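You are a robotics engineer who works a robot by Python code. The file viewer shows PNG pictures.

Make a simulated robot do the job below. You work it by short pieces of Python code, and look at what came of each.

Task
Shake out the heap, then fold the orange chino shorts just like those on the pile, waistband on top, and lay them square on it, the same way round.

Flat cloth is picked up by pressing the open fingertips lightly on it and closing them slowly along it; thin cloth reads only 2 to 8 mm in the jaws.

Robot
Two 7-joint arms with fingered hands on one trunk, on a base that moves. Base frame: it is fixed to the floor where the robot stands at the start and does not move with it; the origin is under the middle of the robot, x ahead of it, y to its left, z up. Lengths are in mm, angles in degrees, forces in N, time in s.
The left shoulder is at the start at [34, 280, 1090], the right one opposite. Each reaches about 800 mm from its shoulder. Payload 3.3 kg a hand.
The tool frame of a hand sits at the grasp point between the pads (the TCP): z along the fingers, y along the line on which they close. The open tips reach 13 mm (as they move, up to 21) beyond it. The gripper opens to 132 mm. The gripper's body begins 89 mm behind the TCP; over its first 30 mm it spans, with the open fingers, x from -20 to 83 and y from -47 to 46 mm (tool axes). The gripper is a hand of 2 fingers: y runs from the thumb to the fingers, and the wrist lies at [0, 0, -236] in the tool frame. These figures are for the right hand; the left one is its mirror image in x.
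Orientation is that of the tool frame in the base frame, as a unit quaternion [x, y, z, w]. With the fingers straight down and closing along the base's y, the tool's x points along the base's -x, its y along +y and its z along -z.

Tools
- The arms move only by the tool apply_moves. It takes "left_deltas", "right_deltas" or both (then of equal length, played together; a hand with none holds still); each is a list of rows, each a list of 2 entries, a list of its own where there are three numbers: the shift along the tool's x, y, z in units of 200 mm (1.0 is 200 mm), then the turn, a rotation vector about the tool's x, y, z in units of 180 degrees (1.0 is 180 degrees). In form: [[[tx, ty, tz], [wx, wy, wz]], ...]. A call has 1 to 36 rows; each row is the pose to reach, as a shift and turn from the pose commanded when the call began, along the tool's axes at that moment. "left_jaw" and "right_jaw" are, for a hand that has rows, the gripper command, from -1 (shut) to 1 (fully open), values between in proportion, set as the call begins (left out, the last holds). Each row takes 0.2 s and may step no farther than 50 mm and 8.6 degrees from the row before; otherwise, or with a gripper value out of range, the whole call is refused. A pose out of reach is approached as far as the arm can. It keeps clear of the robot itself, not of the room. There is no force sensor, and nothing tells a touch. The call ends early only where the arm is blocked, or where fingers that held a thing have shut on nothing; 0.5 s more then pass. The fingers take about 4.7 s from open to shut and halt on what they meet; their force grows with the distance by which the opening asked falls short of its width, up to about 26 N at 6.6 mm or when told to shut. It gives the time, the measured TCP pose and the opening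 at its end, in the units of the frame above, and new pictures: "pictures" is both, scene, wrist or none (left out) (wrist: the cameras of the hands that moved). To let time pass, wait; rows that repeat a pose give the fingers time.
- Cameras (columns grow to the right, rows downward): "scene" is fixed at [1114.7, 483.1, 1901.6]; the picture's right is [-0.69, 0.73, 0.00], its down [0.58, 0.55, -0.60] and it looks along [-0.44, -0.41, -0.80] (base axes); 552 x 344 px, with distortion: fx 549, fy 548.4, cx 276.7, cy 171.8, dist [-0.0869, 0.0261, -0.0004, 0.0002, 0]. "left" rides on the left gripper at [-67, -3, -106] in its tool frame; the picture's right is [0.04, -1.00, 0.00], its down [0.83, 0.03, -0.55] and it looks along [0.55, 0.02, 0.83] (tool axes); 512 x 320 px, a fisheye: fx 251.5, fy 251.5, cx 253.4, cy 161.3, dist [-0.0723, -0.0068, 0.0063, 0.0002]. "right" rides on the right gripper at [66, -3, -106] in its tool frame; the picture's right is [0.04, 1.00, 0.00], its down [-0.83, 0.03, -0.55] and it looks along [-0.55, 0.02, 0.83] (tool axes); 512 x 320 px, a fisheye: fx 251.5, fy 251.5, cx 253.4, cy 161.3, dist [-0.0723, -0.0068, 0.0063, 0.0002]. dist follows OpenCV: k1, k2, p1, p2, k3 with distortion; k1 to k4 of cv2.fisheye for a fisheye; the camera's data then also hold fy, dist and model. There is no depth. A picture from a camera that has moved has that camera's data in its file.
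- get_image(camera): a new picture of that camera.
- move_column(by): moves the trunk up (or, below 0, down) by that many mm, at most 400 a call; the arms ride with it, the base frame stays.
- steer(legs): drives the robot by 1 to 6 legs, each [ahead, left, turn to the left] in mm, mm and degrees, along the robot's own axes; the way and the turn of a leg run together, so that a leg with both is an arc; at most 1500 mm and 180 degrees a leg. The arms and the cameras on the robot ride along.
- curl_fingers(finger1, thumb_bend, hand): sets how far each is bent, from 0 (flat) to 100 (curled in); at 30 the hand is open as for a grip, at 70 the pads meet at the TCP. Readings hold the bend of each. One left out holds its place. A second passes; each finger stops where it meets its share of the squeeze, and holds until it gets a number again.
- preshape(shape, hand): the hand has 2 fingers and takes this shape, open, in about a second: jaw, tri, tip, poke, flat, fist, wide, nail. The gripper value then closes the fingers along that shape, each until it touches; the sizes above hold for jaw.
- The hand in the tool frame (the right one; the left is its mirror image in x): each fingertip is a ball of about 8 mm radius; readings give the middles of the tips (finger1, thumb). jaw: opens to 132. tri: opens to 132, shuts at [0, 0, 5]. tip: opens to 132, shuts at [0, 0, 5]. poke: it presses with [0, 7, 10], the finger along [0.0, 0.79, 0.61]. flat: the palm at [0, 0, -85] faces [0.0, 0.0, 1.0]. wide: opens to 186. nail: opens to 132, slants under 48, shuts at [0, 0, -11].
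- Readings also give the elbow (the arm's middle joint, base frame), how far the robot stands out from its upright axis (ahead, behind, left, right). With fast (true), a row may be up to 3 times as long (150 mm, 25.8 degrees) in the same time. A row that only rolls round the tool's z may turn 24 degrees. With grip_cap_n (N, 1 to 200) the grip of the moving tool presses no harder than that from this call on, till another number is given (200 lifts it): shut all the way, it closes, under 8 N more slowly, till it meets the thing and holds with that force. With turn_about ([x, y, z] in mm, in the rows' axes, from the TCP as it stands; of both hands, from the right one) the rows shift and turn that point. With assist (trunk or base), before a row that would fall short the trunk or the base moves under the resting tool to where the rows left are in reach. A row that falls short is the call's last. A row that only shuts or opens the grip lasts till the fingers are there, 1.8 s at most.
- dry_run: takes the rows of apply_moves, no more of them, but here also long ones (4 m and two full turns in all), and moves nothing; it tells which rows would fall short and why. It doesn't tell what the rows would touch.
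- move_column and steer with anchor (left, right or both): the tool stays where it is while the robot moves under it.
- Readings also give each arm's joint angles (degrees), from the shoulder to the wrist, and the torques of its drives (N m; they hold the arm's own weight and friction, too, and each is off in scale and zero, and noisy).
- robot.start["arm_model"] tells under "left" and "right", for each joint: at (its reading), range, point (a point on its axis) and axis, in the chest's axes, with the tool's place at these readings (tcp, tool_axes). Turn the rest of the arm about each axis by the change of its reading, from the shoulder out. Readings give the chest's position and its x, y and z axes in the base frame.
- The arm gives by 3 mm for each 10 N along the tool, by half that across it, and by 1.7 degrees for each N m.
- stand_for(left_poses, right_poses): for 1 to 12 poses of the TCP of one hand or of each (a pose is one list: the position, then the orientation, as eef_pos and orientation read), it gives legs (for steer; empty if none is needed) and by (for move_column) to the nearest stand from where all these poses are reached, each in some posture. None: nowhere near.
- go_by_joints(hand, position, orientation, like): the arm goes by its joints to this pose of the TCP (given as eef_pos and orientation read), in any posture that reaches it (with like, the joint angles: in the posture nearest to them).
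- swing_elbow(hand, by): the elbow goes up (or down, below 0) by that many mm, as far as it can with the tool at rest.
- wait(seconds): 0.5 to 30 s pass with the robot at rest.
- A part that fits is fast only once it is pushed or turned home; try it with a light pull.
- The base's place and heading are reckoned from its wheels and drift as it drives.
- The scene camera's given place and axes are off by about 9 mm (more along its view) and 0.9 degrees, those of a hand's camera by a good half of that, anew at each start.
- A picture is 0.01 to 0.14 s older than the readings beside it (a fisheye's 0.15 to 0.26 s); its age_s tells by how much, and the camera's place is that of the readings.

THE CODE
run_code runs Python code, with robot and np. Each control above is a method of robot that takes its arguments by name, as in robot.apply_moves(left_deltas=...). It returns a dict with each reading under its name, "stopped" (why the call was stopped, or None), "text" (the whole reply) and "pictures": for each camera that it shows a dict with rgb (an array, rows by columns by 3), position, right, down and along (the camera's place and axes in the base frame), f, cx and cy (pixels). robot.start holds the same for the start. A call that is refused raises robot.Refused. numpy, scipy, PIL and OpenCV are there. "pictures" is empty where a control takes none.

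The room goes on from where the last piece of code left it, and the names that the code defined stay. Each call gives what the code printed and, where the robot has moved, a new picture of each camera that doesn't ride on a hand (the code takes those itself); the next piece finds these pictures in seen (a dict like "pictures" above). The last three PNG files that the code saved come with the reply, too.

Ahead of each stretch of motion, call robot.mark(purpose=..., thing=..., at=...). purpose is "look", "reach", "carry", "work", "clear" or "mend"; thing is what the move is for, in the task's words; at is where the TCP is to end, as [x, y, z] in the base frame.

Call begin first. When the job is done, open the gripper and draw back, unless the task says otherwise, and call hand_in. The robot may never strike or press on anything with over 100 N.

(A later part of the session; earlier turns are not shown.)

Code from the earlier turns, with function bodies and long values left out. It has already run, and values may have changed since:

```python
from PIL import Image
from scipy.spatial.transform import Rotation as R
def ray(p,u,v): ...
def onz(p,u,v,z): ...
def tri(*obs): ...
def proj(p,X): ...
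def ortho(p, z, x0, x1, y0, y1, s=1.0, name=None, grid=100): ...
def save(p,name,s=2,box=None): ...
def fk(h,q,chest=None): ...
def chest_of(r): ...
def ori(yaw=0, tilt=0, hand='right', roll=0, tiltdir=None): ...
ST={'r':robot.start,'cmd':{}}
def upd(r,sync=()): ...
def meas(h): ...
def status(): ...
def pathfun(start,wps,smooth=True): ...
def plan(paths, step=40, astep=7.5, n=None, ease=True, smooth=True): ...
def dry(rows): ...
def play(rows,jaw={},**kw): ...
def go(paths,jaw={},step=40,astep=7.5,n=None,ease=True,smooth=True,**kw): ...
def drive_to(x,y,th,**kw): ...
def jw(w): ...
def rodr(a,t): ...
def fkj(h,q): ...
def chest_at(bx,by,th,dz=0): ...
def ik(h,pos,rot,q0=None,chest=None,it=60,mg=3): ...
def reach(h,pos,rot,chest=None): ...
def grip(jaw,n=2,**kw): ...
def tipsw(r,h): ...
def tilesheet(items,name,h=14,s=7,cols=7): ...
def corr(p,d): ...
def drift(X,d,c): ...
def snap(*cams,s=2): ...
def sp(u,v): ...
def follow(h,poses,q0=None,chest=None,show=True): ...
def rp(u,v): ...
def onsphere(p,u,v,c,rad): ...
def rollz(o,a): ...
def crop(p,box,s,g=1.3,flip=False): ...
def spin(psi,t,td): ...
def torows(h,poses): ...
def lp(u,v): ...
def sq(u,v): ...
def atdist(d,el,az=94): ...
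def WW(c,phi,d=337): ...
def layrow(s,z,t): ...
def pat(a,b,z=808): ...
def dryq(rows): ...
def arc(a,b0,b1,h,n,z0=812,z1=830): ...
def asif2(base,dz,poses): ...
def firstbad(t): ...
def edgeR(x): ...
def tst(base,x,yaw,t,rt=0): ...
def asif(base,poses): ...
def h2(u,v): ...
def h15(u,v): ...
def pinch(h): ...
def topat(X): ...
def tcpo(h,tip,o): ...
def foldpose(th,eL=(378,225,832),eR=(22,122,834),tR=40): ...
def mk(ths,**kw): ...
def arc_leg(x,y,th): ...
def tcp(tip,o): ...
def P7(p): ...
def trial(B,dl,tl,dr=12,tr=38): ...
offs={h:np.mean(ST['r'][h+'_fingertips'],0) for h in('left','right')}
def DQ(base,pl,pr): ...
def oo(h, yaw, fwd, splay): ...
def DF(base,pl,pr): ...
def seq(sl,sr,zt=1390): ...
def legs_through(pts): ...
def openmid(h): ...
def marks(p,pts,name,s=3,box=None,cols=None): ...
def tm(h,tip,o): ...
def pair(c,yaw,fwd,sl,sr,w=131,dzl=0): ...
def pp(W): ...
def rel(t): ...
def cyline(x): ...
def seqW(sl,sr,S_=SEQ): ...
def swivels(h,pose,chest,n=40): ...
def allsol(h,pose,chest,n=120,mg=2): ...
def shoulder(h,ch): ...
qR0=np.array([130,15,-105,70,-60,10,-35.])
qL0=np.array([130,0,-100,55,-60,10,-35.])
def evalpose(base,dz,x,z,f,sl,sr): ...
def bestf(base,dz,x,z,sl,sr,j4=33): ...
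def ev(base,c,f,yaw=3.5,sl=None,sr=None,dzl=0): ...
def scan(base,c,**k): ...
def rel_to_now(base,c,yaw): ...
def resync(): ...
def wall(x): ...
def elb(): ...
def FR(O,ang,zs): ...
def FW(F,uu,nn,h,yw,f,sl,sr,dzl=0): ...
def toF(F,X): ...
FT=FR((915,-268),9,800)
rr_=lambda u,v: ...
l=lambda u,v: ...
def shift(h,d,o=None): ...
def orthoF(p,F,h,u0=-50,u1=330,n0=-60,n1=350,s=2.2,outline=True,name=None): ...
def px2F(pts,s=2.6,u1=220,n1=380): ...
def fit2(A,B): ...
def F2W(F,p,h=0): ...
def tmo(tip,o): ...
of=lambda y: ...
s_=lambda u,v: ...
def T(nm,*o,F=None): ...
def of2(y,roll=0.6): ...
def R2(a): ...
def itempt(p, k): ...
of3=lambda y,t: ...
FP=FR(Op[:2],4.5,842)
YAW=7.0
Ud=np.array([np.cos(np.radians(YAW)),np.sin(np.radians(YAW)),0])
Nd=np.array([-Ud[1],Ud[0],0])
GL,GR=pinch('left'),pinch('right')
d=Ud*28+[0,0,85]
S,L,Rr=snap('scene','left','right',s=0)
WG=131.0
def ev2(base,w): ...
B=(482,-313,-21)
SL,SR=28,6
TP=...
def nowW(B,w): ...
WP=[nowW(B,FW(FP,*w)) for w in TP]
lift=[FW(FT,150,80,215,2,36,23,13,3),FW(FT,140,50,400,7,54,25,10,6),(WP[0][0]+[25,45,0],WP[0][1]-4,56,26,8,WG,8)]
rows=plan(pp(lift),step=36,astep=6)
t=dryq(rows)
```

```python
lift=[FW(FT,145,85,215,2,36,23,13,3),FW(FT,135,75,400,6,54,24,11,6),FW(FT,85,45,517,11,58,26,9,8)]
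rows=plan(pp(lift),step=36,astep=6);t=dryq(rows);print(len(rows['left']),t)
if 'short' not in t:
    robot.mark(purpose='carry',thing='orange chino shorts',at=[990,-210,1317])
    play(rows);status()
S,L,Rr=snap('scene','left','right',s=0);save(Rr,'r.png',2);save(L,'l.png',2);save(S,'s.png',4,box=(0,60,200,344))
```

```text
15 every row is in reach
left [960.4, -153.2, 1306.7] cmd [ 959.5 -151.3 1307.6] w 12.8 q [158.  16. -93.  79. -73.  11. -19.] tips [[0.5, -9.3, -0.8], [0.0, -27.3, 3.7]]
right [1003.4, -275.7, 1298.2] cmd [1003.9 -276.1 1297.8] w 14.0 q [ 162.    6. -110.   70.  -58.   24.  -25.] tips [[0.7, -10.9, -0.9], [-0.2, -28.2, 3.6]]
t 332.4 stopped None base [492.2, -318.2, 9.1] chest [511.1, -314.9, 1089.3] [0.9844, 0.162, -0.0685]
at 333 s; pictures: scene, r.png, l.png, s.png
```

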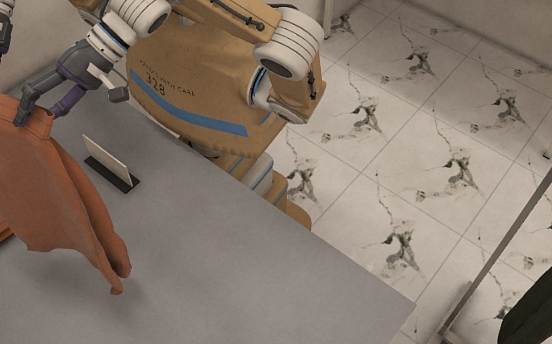

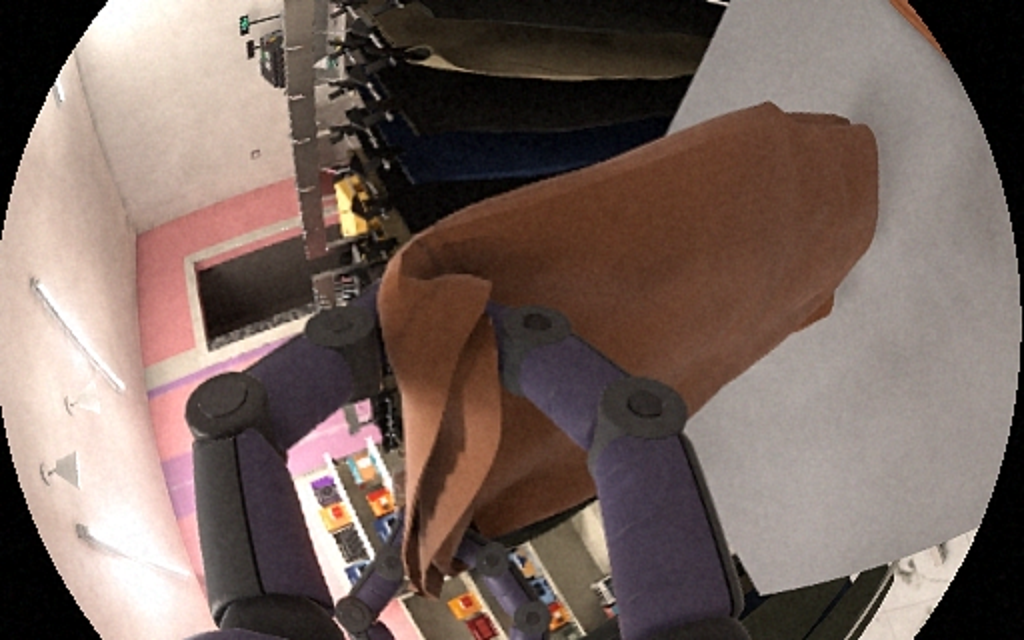

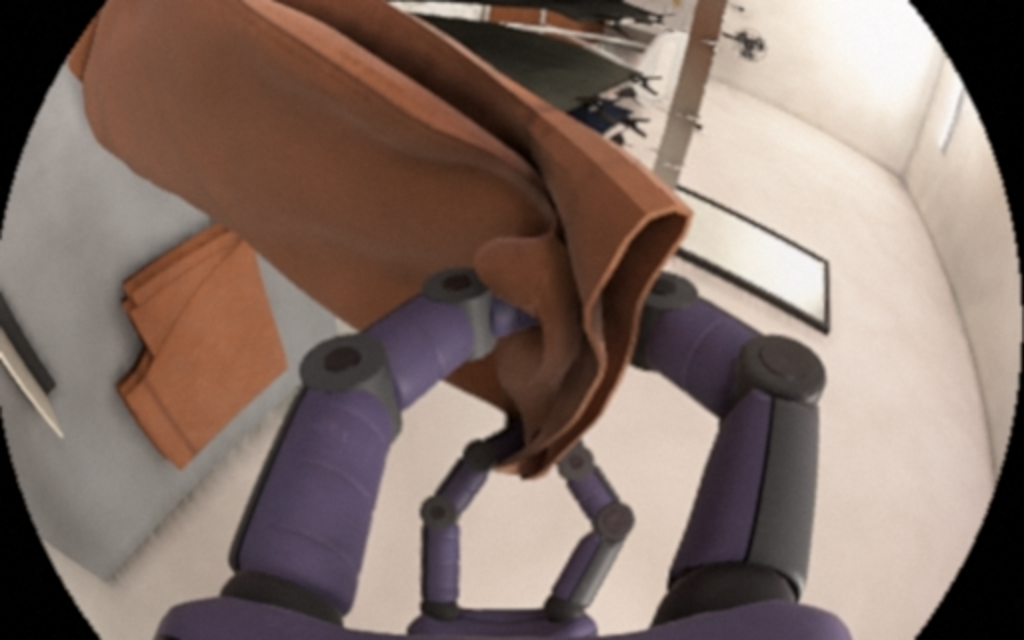

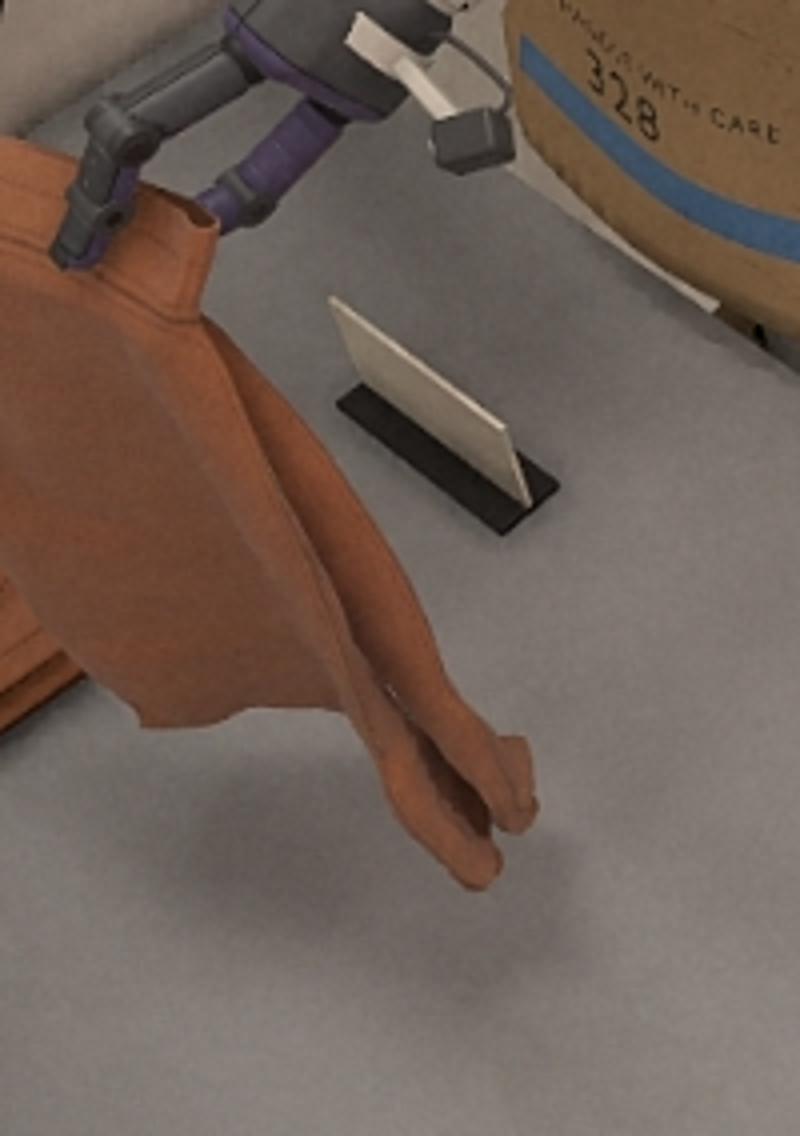

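```python
r=ST['r'];bx,by,bt=r['robot x, y, heading'];Er=R.from_euler('z',B[2]-bt,degrees=True).apply(np.array(r['right_elbow'])-[bx,by,0])+[B[0],B[1],0];print('elbow after',Er.round(),Er[1]-wall(Er[0]))
robot.mark(purpose='carry',thing='orange chino shorts',at=[890,-591,1289])
r=robot.steer(legs=legs_through([B]));upd(r);print(r['stopped']);resync();status();elb();print(np.linalg.norm(pinch('left')-pinch('right')))
S,L,Rr=snap('scene','left','right',s=0);save(Rr,'r.png',2);save(L,'l.png',2)
```

```text
elbow after [ 526. -632. 1357.] 231.07513409541127
None
left [970.2, -400.0, 1307.5] cmd [ 970.2 -400.  1307.5] w 12.6 q [158.  16. -93.  79. -74.  11. -19.] tips [[0.0, -8.7, 0.1], [0.0, -27.3, 3.7]]
right [946.6, -527.9, 1298.8] cmd [ 946.6 -527.9 1298.8] w 14.0 q [ 162.    6. -110.   70.  -58.   24.  -25.] tips [[0.7, -10.9, -0.9], [-0.2, -28.2, 3.6]]
t 335.6 stopped None base [484.3, -309.7, -20.5] chest [499.9, -317.6, 1089.4] [0.9351, -0.3478, -0.0685]
right elbow [527.0, -630.0, 1357.0] to wall 233 pinches [ 981. -403. 1322.] [ 958. -530. 1315.]
129.32409766698754
at 337 s; pictures: scene, r.png, l.png
```

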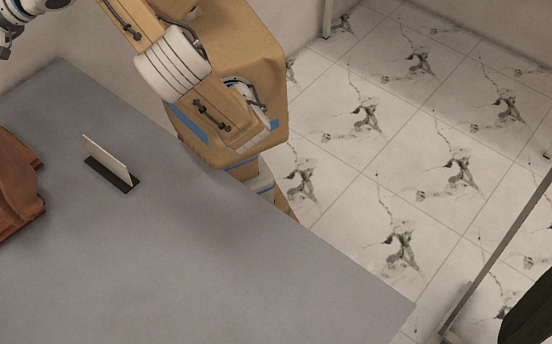

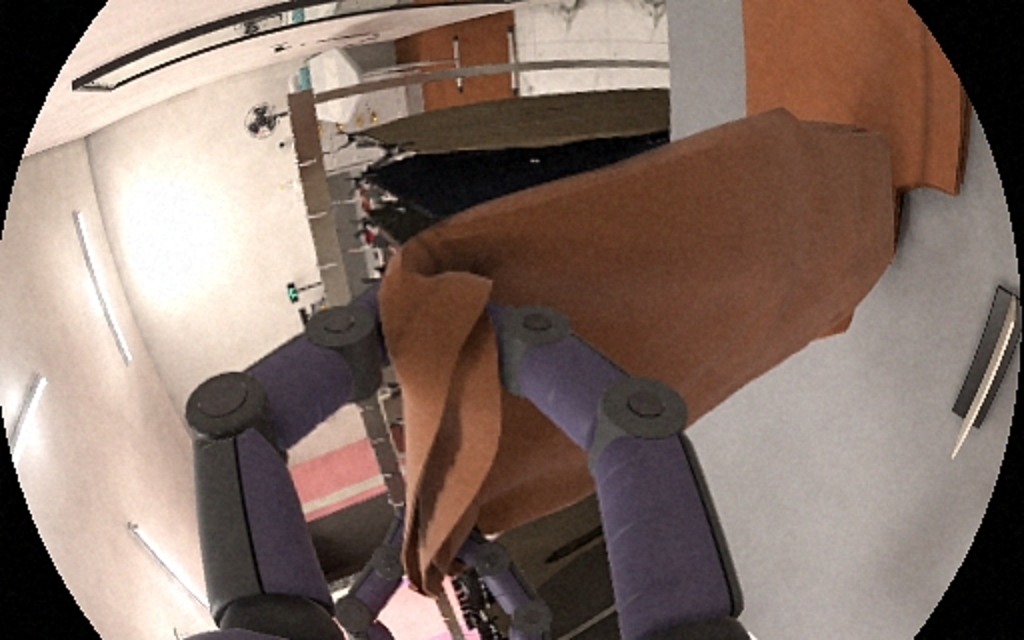

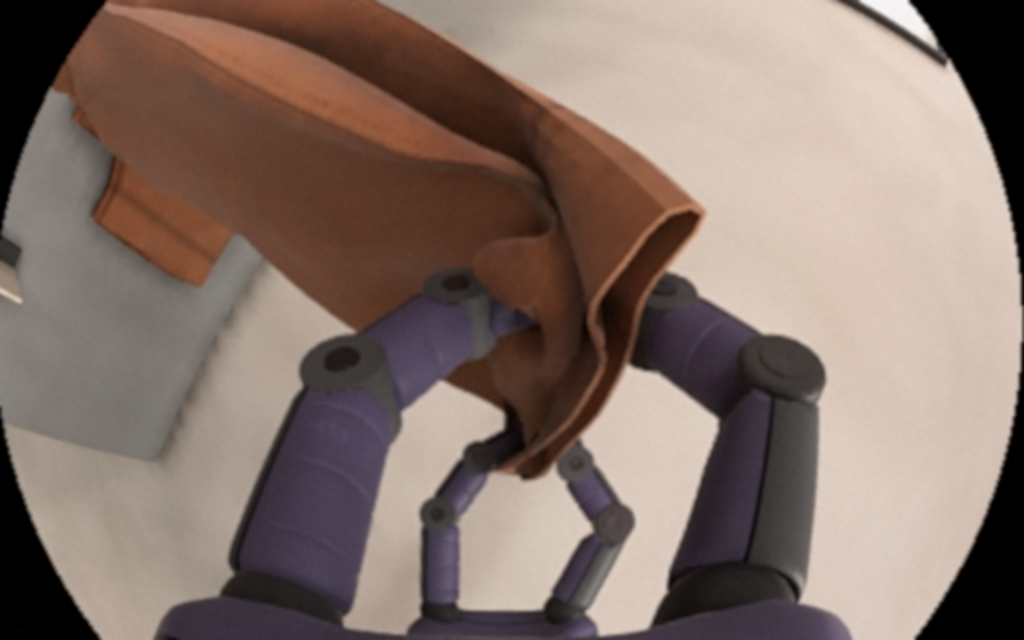

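```python
WG=129.6
T('waist left',l(98,214),rr_(953,191))
print('waist right',toF(FP,onz(*l(202,285),842)),'far edge',[toF(FP,onz(*rr_(u,v),842)) for u,v in((742,5),(748,110))])
Bn=tuple(ST['r']['robot x, y, heading'])
TP=[(-8,128,475,-9,54,SL,SR,8),(-10,128,450,-9,46,SL,SR,8)]
rows=plan(pp([FW(FP,*w) for w in TP]),step=22,astep=4);t=dryq(rows);print(len(rows['left']),t)
if 'short' not in t: play(rows);status();elb()
```

```text
waist left [ 899.1 -523.2  825.1] [  3. 195. -17.] [0.4, 0.4]
waist right [2. 2. 0.] far edge [array([269.,  43.,   0.]), array([267., 175.,   0.])]
11 every row is in reach
left [882.8, -526.8, 1284.5] cmd [ 883.7 -524.  1285.1] w 12.6 q [ 164.  -17. -104.   45.  -73.   34.  -10.] tips [[0.0, -8.7, 0.1], [0.0, -26.1, 4.9]]
right [871.2, -655.5, 1275.3] cmd [ 872.1 -654.5 1275.5] w 13.6 q [ 162.   22. -110.   70.  -74.   37.  -50.] tips [[0.0, -9.7, -1.1], [-0.2, -28.2, 3.6]]
t 341.8 stopped None base [484.3, -309.7, -20.5] chest [499.3, -319.4, 1088.8] [0.9353, -0.3471, -0.0688]
right elbow [492.0, -707.0, 1345.0] to wall 158 pinches [ 896. -529. 1296.] [ 885. -656. 1288.]
at 342 s; pictures: scene
```

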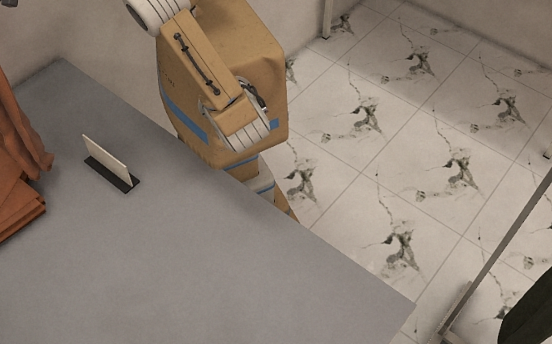

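```python
S,L,Rr=snap('scene','left','right',s=0);save(Rr,'r.png',2);save(L,'l.png',2);save(S,'s.png',5,box=(0,40,140,250))
```

```text
at 344 s; pictures: r.png, l.png, s.png
```

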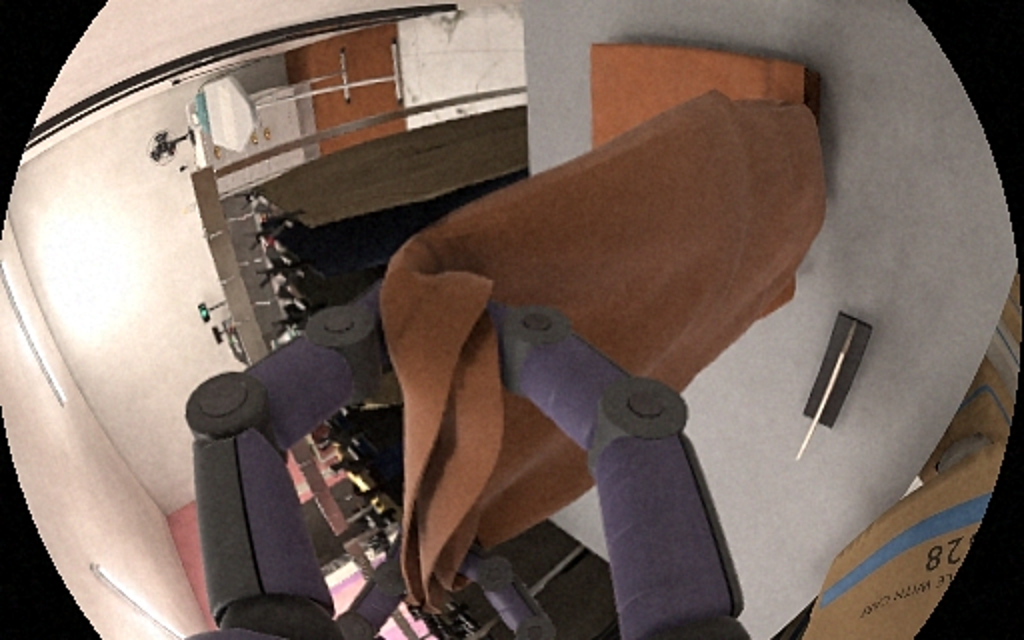

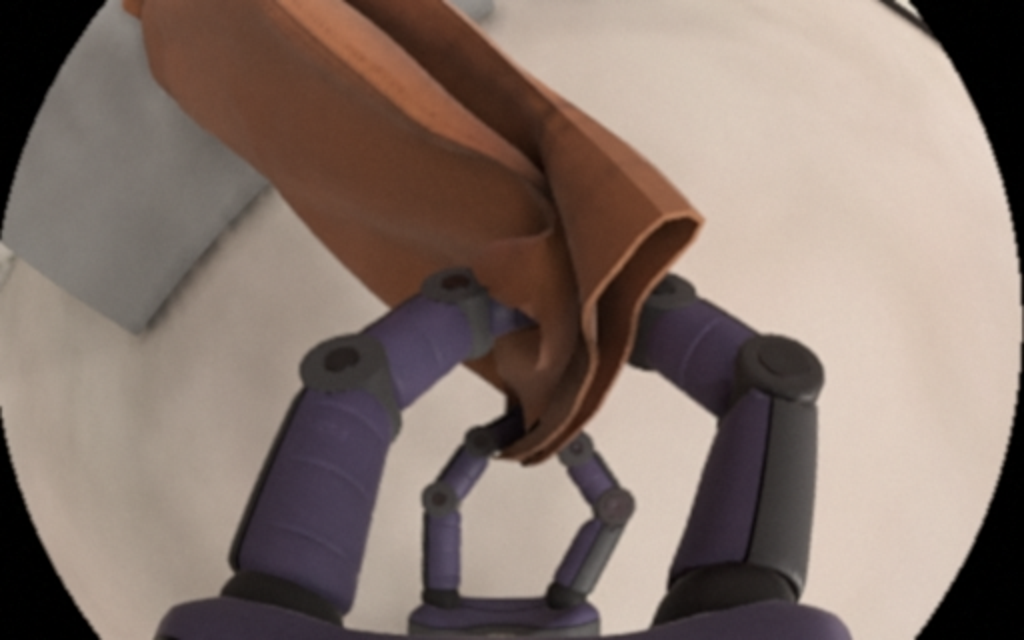

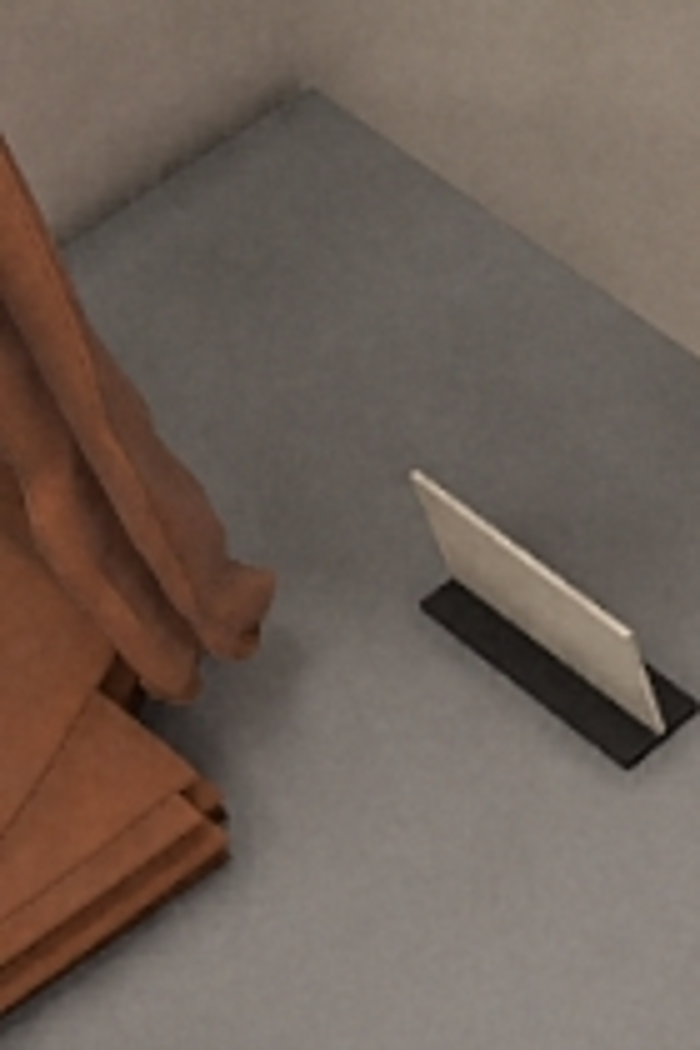

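```python
status();elb()
S,L,Rr=snap('scene','left','right',s=0)
s_=lambda u,v:(S,u/5-.5,40+v/5-.5)
T('lower outer corner',s_(274,574),rr_(794,297),l(126,10))
T('lower outer corner b',s_(274,574),rr_(794,297))
print('pile waist right',toF(FP,onz(*rr_(803,65),842)),'far right',toF(FP,onz(*rr_(592,44),842)))
for h in(10,25): print(h,'inner hems',toF(FP,onz(*rr_(780,103),842+h)),toF(FP,onz(*rr_(805,106),842+h)),'mid',toF(FP,onz(*rr_(826,200),842+h)),'outer upper',toF(FP,onz(*s_(185,702),842+h)),'outer lower',toF(FP,onz(*s_(240,660),842+h)))
print(toF(FP,pinch('left')),toF(FP,pinch('right')))
save(Rr,'r.png',6,box=(330,20,450,190));save(S,'s.png',5,box=(0,40,140,250))
```

```text
left [882.8, -526.8, 1284.5] cmd [ 883.7 -524.  1285.1] w 12.6 q [ 164.  -17. -104.   45.  -73.   34.  -10.] tips [[0.0, -8.7, 0.1], [0.0, -26.1, 4.9]]
right [871.2, -655.5, 1275.3] cmd [ 872.1 -654.5 1275.5] w 13.6 q [ 162.   22. -110.   70.  -74.   37.  -50.] tips [[0.0, -9.7, -1.1], [-0.2, -28.2, 3.6]]
t 341.8 stopped None base [484.3, -309.7, -20.5] chest [499.3, -319.4, 1088.8] [0.9353, -0.3471, -0.0688]
right elbow [492.0, -707.0, 1345.0] to wall 158 pinches [ 896. -529. 1296.] [ 885. -656. 1288.]
lower outer corner [ 867.5 -480.8  865.7] [-25. 239.  24.] [2.6, 2.9, 3.7]
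lower outer corner b [ 867.9 -478.   865.3] [-25. 242.  23.] [1.6, 1.6]
pile waist right [1. 1. 0.] far right [266.   8.   0.]
10 inner hems [22. 46. 10.] [-5. 43. 10.] mid [-38. 132.  10.] outer upper [ 50. 259.  10.] outer lower [ 17. 260.  10.]
25 inner hems [18. 45. 25.] [-9. 41. 25.] mid [-41. 128.  25.] outer upper [ 54. 272.  25.] outer lower [ 21. 273.  25.]
[ -0. 189. 454.] [-21.  63. 446.]
at 344 s; pictures: r.png, s.png
```

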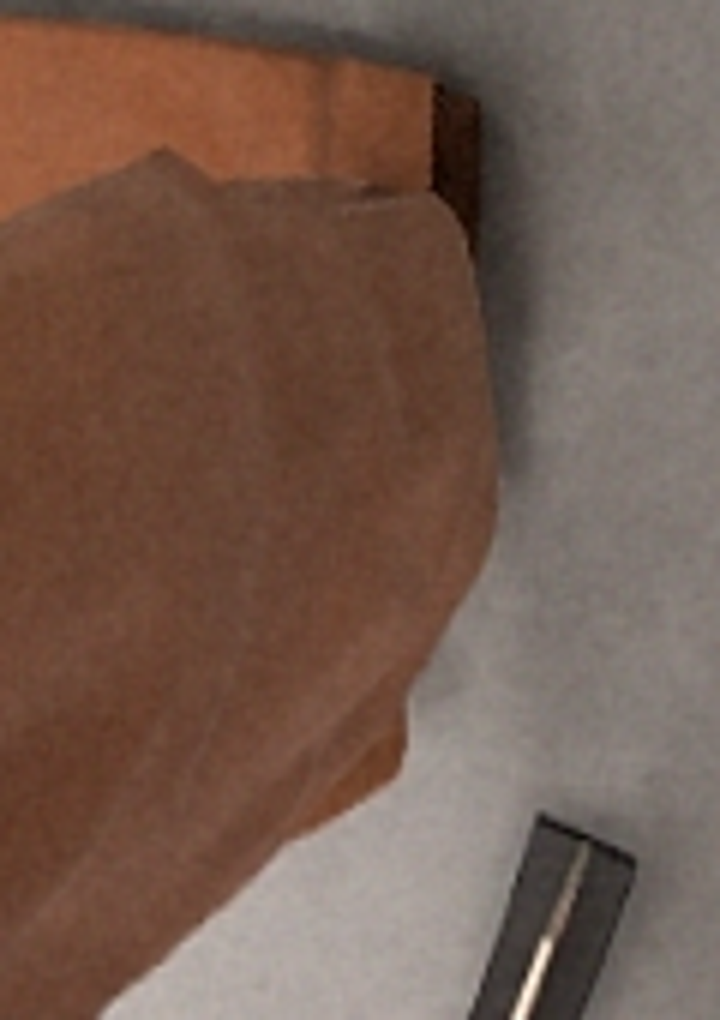

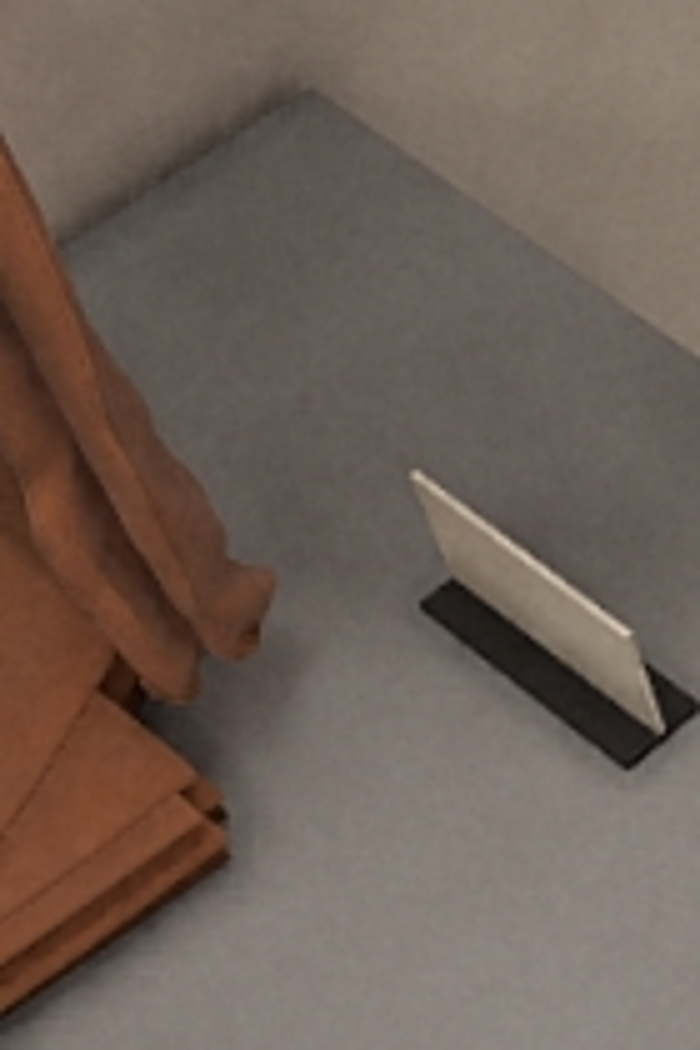

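```python
TP=[(8,128,438,-8,45,SL,SR,8),(36,128,428,-7.5,46,SL,SR,8),(112,127,417,-7,52,SL,SR,8),(145,126,404,-7,55,SL,SR,8)]
rows=plan(pp([FW(FP,*w) for w in TP]),step=22,astep=4);t=dryq(rows);print(len(rows['left']),t)
if 'short' not in t:
    robot.mark(purpose='work',thing='orange chino shorts',at=F2W(FP,(260,100),256).round().tolist())
    play(rows);status();elb()
S,L,Rr=snap('scene','left','right',s=0);save(Rr,'r.png',2);save(L,'l.png',2)
Image.fromarray(orthoF(S,FP,8,u0=-40,u1=220,n0=20,n1=380,s=2.6)).save('o2.png')
```

```text
10 every row is in reach
left [1037.0, -516.5, 1236.6] cmd [1038.  -514.2 1237.2] w 12.0 q [ 148.   -8. -110.   53.  -60.   13.  -15.] tips [[0.0, -8.7, 0.1], [0.0, -26.1, 4.9]]
right [1030.8, -646.1, 1227.6] cmd [1031.2 -645.  1227.4] w 13.6 q [ 143.   11. -112.   53.  -54.   25.  -52.] tips [[0.4, -10.7, -1.8], [-0.2, -28.2, 3.6]]
t 346.0 stopped None base [484.3, -309.7, -20.5] chest [501.0, -319.3, 1088.8] [0.9352, -0.3471, -0.0701]
right elbow [594.0, -684.0, 1300.0] to wall 175 pinches [1049. -518. 1250.] [1043. -647. 1243.]
at 347 s; pictures: scene, r.png, l.png, o2.png
```

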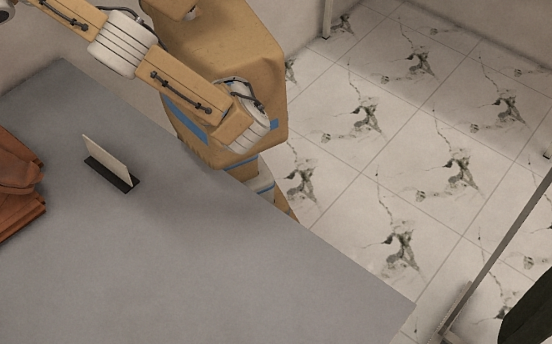

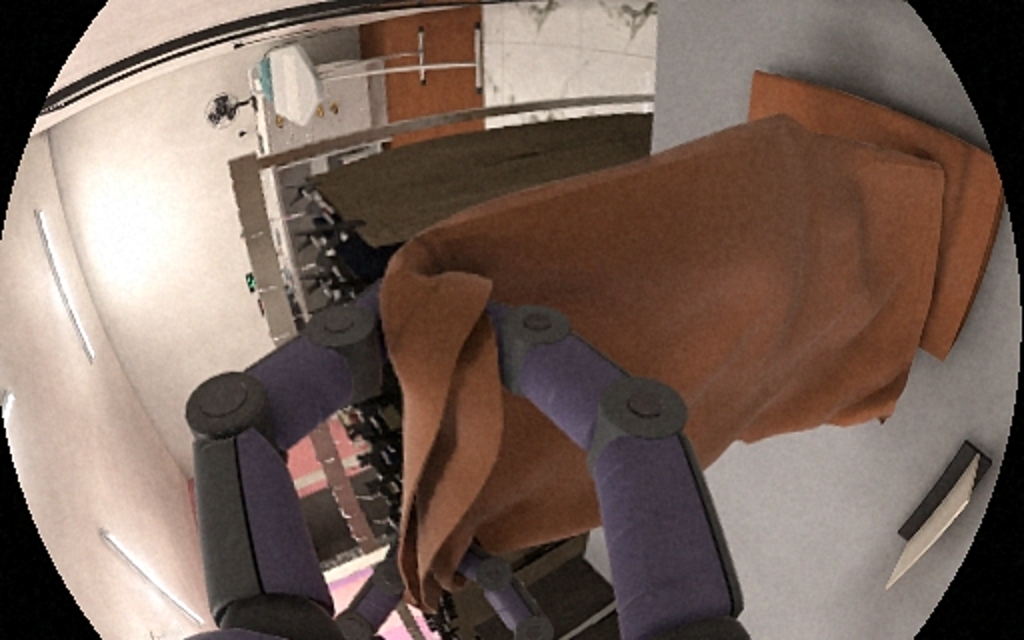

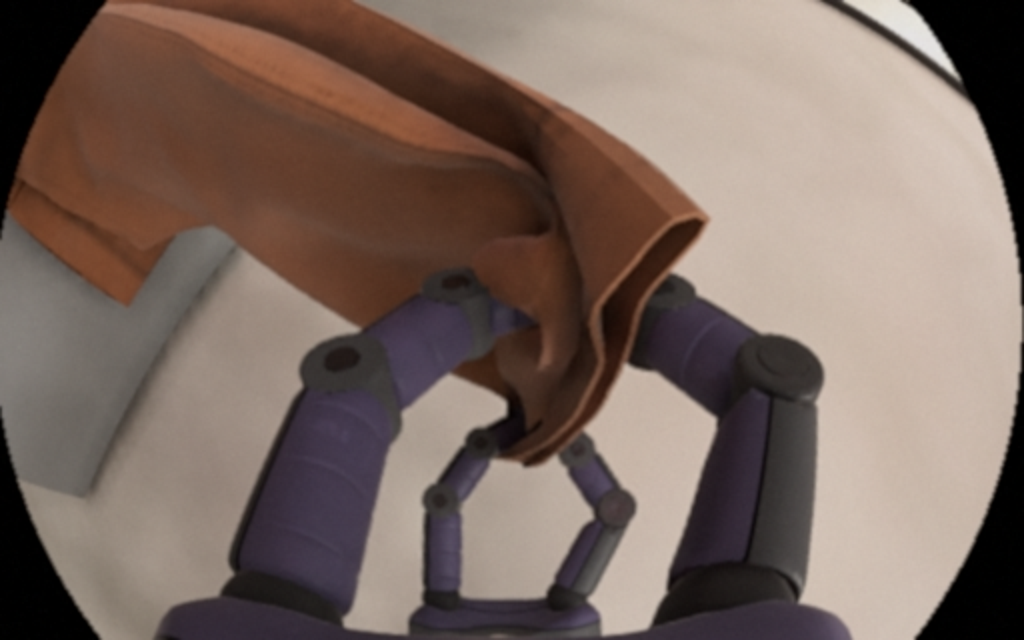

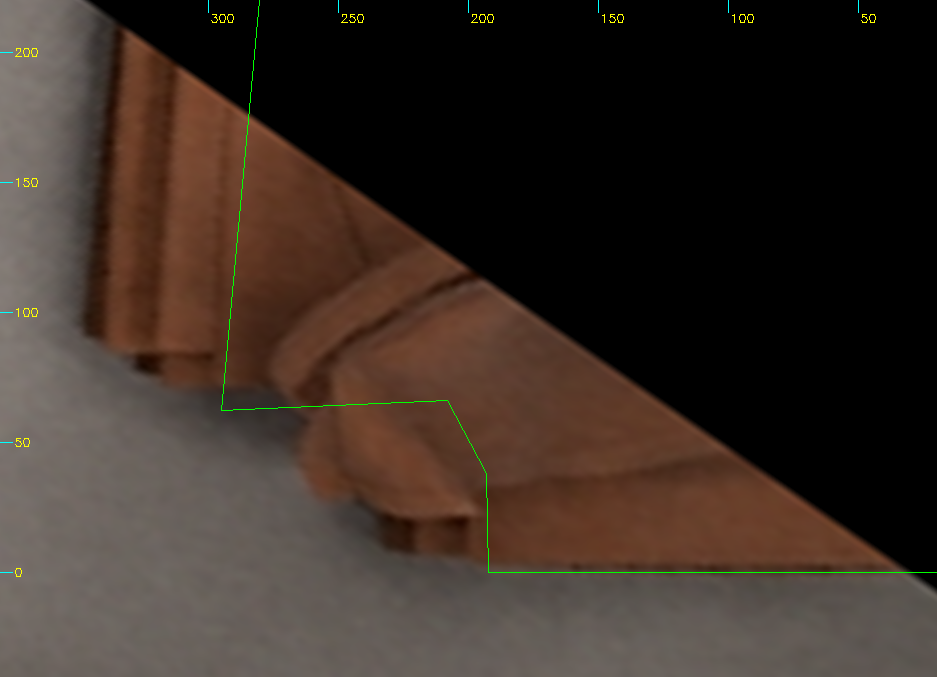

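```python
T('inner hem',rr_(943,166),l(142,250))
print('outer',[toF(FP,onz(*rr_(u,v),855)) for u,v in((884,422),(905,385),(920,330),(933,250))])
TP=[(186,127,386,-9,58,SL,SR,10)]
rows=plan(pp([FW(FP,*w) for w in TP]),step=14,astep=3);t=dryq(rows);print(len(rows['left']),t)
if 'short' not in t: play(rows);status();elb()
S,L,Rr=snap('scene','left','right',s=0);save(Rr,'r.png',2);save(L,'l.png',2)
Image.fromarray(orthoF(S,FP,8,u0=-40,u1=220,n0=20,n1=380,s=2.6)).save('o2.png')
```

```text
inner hem [ 966.9 -681.7  849.1] [58. 31.  7.] [2.4, 2.4]
outer [array([ 31., 278.,  13.]), array([ 29., 230.,  13.]), array([ 38., 174.,  13.]), array([ 52., 102.,  13.])]
5 every row is in reach
left [1081.6, -511.6, 1219.6] cmd [1081.8 -509.8 1219.6] w 12.0 q [ 142.   -3. -112.   55.  -53.    8.  -19.] tips [[0.0, -8.7, 0.1], [0.0, -26.1, 4.9]]
right [1070.8, -640.5, 1208.7] cmd [1070.5 -640.3 1207.8] w 13.6 q [ 137.    7. -113.   48.  -49.   19.  -50.] tips [[0.4, -10.7, -1.8], [-0.2, -28.2, 3.6]]
t 348.4 stopped None base [484.3, -309.7, -20.5] chest [501.1, -319.0, 1088.8] [0.9352, -0.3471, -0.0702]
right elbow [620.0, -671.0, 1282.0] to wall 186 pinches [1093. -514. 1233.] [1082. -641. 1225.]
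at 349 s; pictures: scene, r.png, l.png, o2.png
```

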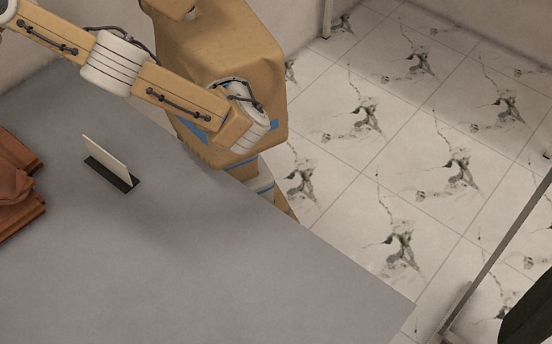

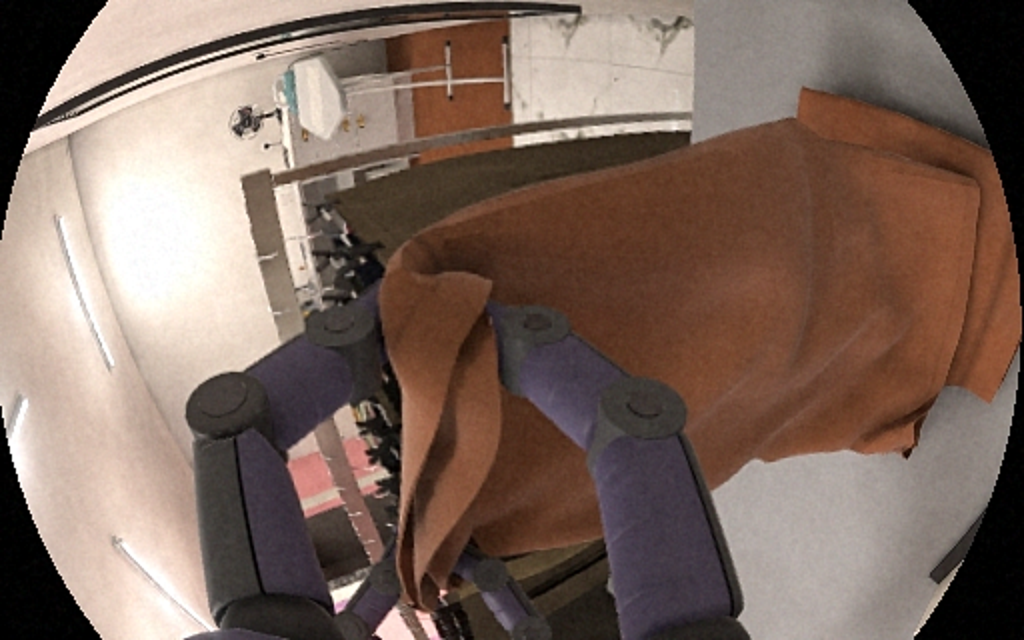

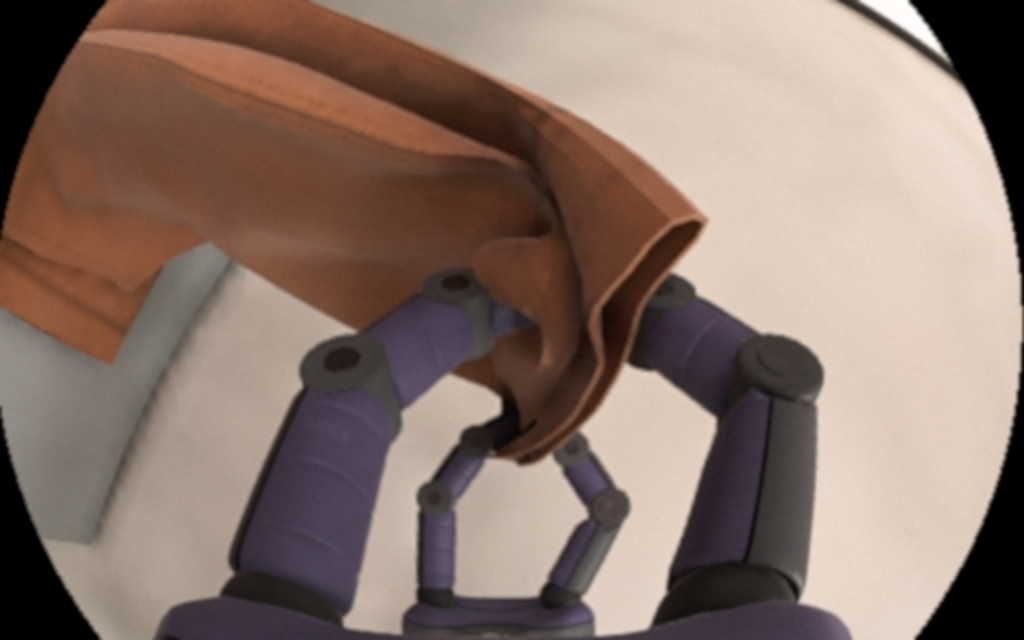

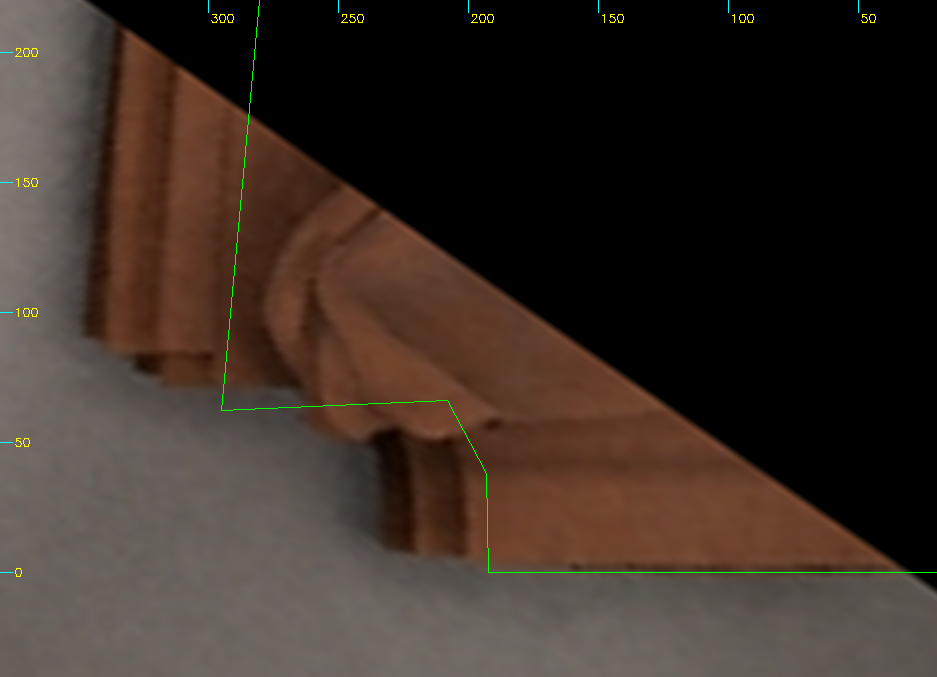

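```python
T('inner hem',rr_(978,184),l(129,293))
TP=[(202,127,378,-10,59,SL,SR,11),(230,117,326,-7,62,SL,SR,9),(262,102,256,-3,66,SL,SR,5)]
rows=plan(pp([FW(FP,*w) for w in TP]),step=22,astep=4);t=dryq(rows);print(len(rows['left']),t)
if 'short' not in t: play(rows);status();elb()
S,L,Rr=snap('scene','left','right',s=0);save(Rr,'r.png',2);save(L,'l.png',2)
Image.fromarray(orthoF(S,FP,10,u0=-40,u1=220,n0=20,n1=380,s=2.6)).save('o2.png')
```

```text
inner hem [ 987.  -679.5  854.1] [78. 32. 12.] [2.9, 2.9]
9 every row is in reach
left [1154.8, -531.3, 1086.6] cmd [1154.5 -529.6 1085.8] w 12.0 q [ 125.   -7. -122.   58.  -41.  -16.  -15.] tips [[0.0, -8.7, 0.1], [0.0, -26.1, 4.9]]
right [1158.5, -660.8, 1078.7] cmd [1157.3 -660.6 1078.9] w 13.8 q [ 114.    8. -114.   41.  -24.   11.  -60.] tips [[0.4, -10.7, -1.8], [-0.2, -28.2, 3.6]]
t 351.0 stopped None base [484.3, -309.7, -20.5] chest [501.9, -319.5, 1089.1] [0.9351, -0.3471, -0.0709]
right elbow [673.0, -694.0, 1181.0] to wall 160 pinches [1164. -532. 1102.] [1167. -661. 1096.]
at 352 s; pictures: scene, r.png, l.png, o2.png
```

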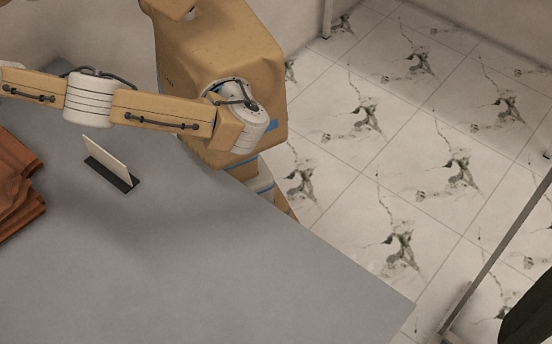

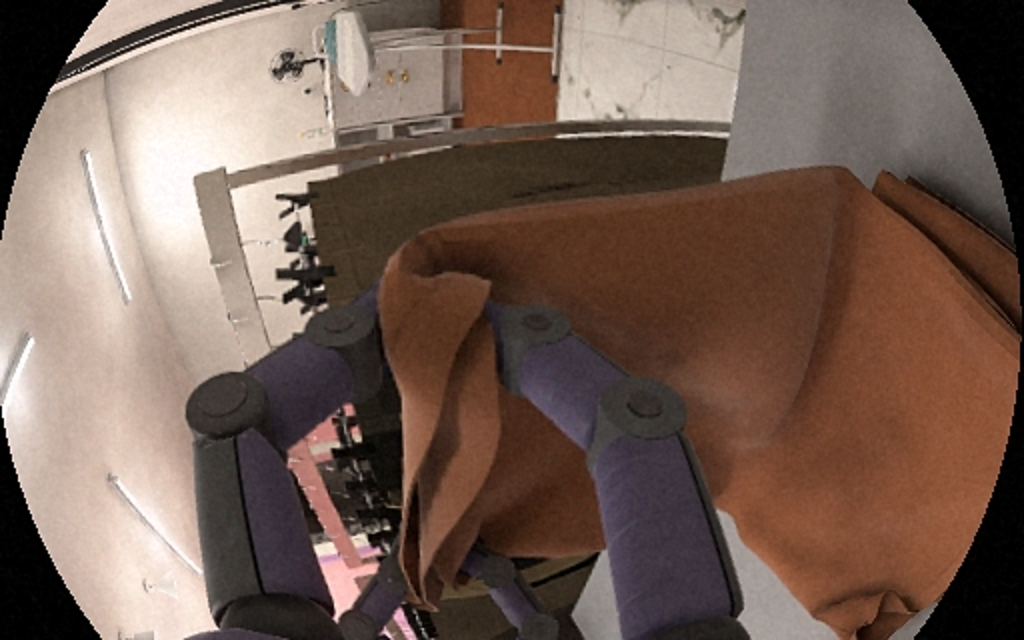

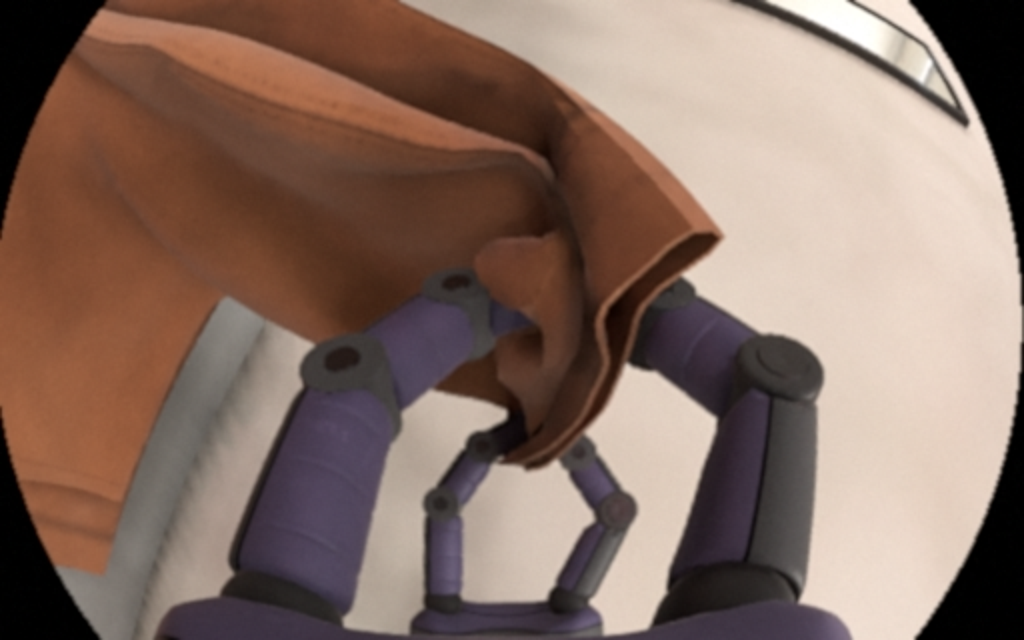

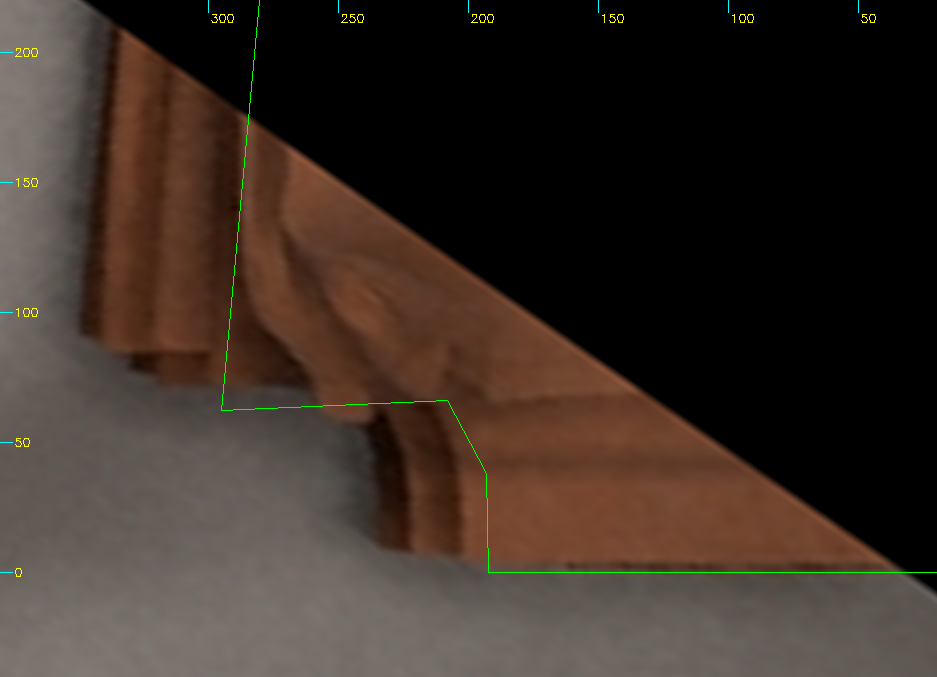

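```python
print('crotch',toF(FP,onz(*rr_(840,168),862)),'inner hem',toF(FP,onz(*l(122,498),855)),'pile waist right',toF(FP,onz(*l(103,575),843)))
TP=[(200,93,196,0,47,SL,SR,2),(108,89,116,0,25,SL,SR,0),(46,87,50,0,13,SL,SR,0)]
rows=plan(pp([FW(FP,*w) for w in TP]),step=25,astep=5);t=dryq(rows);print(len(rows['left']),t)
for h in rows: follow(h,rows[h])
if 'short' not in t:
    robot.mark(purpose='work',thing='orange chino shorts',at=F2W(FP,(38,87),28).round().tolist())
    play(rows);status();elb()
S,L,Rr=snap('scene','left','right',s=0);save(Rr,'r.png',2);save(L,'l.png',2)
Image.fromarray(orthoF(S,FP,20,u0=-40,u1=220,n0=20,n1=380,s=2.6)).save('o2.png')
```

```text
crotch [284.  16.  20.] inner hem [82. 19. 13.] pile waist right [-2.  4.  1.]
14 every row is in reach
left end q [ 110.   -9. -101.   69.  -59.    1.   13.] maxerr 0.0 elbow y -225.0 -208.0
right end q [ 119.   14. -127.   62.  -57.   36.  -61.] maxerr 0.0 elbow y -725.0 -697.0
left [928.2, -565.4, 889.6] cmd [ 928.6 -562.8  889.8] w 11.8 q [ 111.   -9. -101.   69.  -59.    1.   14.] tips [[-1.0, -8.1, 0.0], [0.0, -26.1, 4.9]]
right [937.5, -694.9, 889.0] cmd [ 936.9 -693.5  889.2] w 12.8 q [ 121.   14. -129.   64.  -54.   37.  -58.] tips [[0.5, -10.3, 0.2], [-0.2, -28.2, 3.6]]
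t 354.9 stopped None base [484.3, -309.7, -20.5] chest [501.1, -319.8, 1089.7] [0.9352, -0.3471, -0.0701]
right elbow [648.0, -726.0, 1204.0] to wall 130 pinches [ 945. -565.  891.] [ 957. -693.  892.]
at 355 s; pictures: scene, r.png, l.png, o2.png
```

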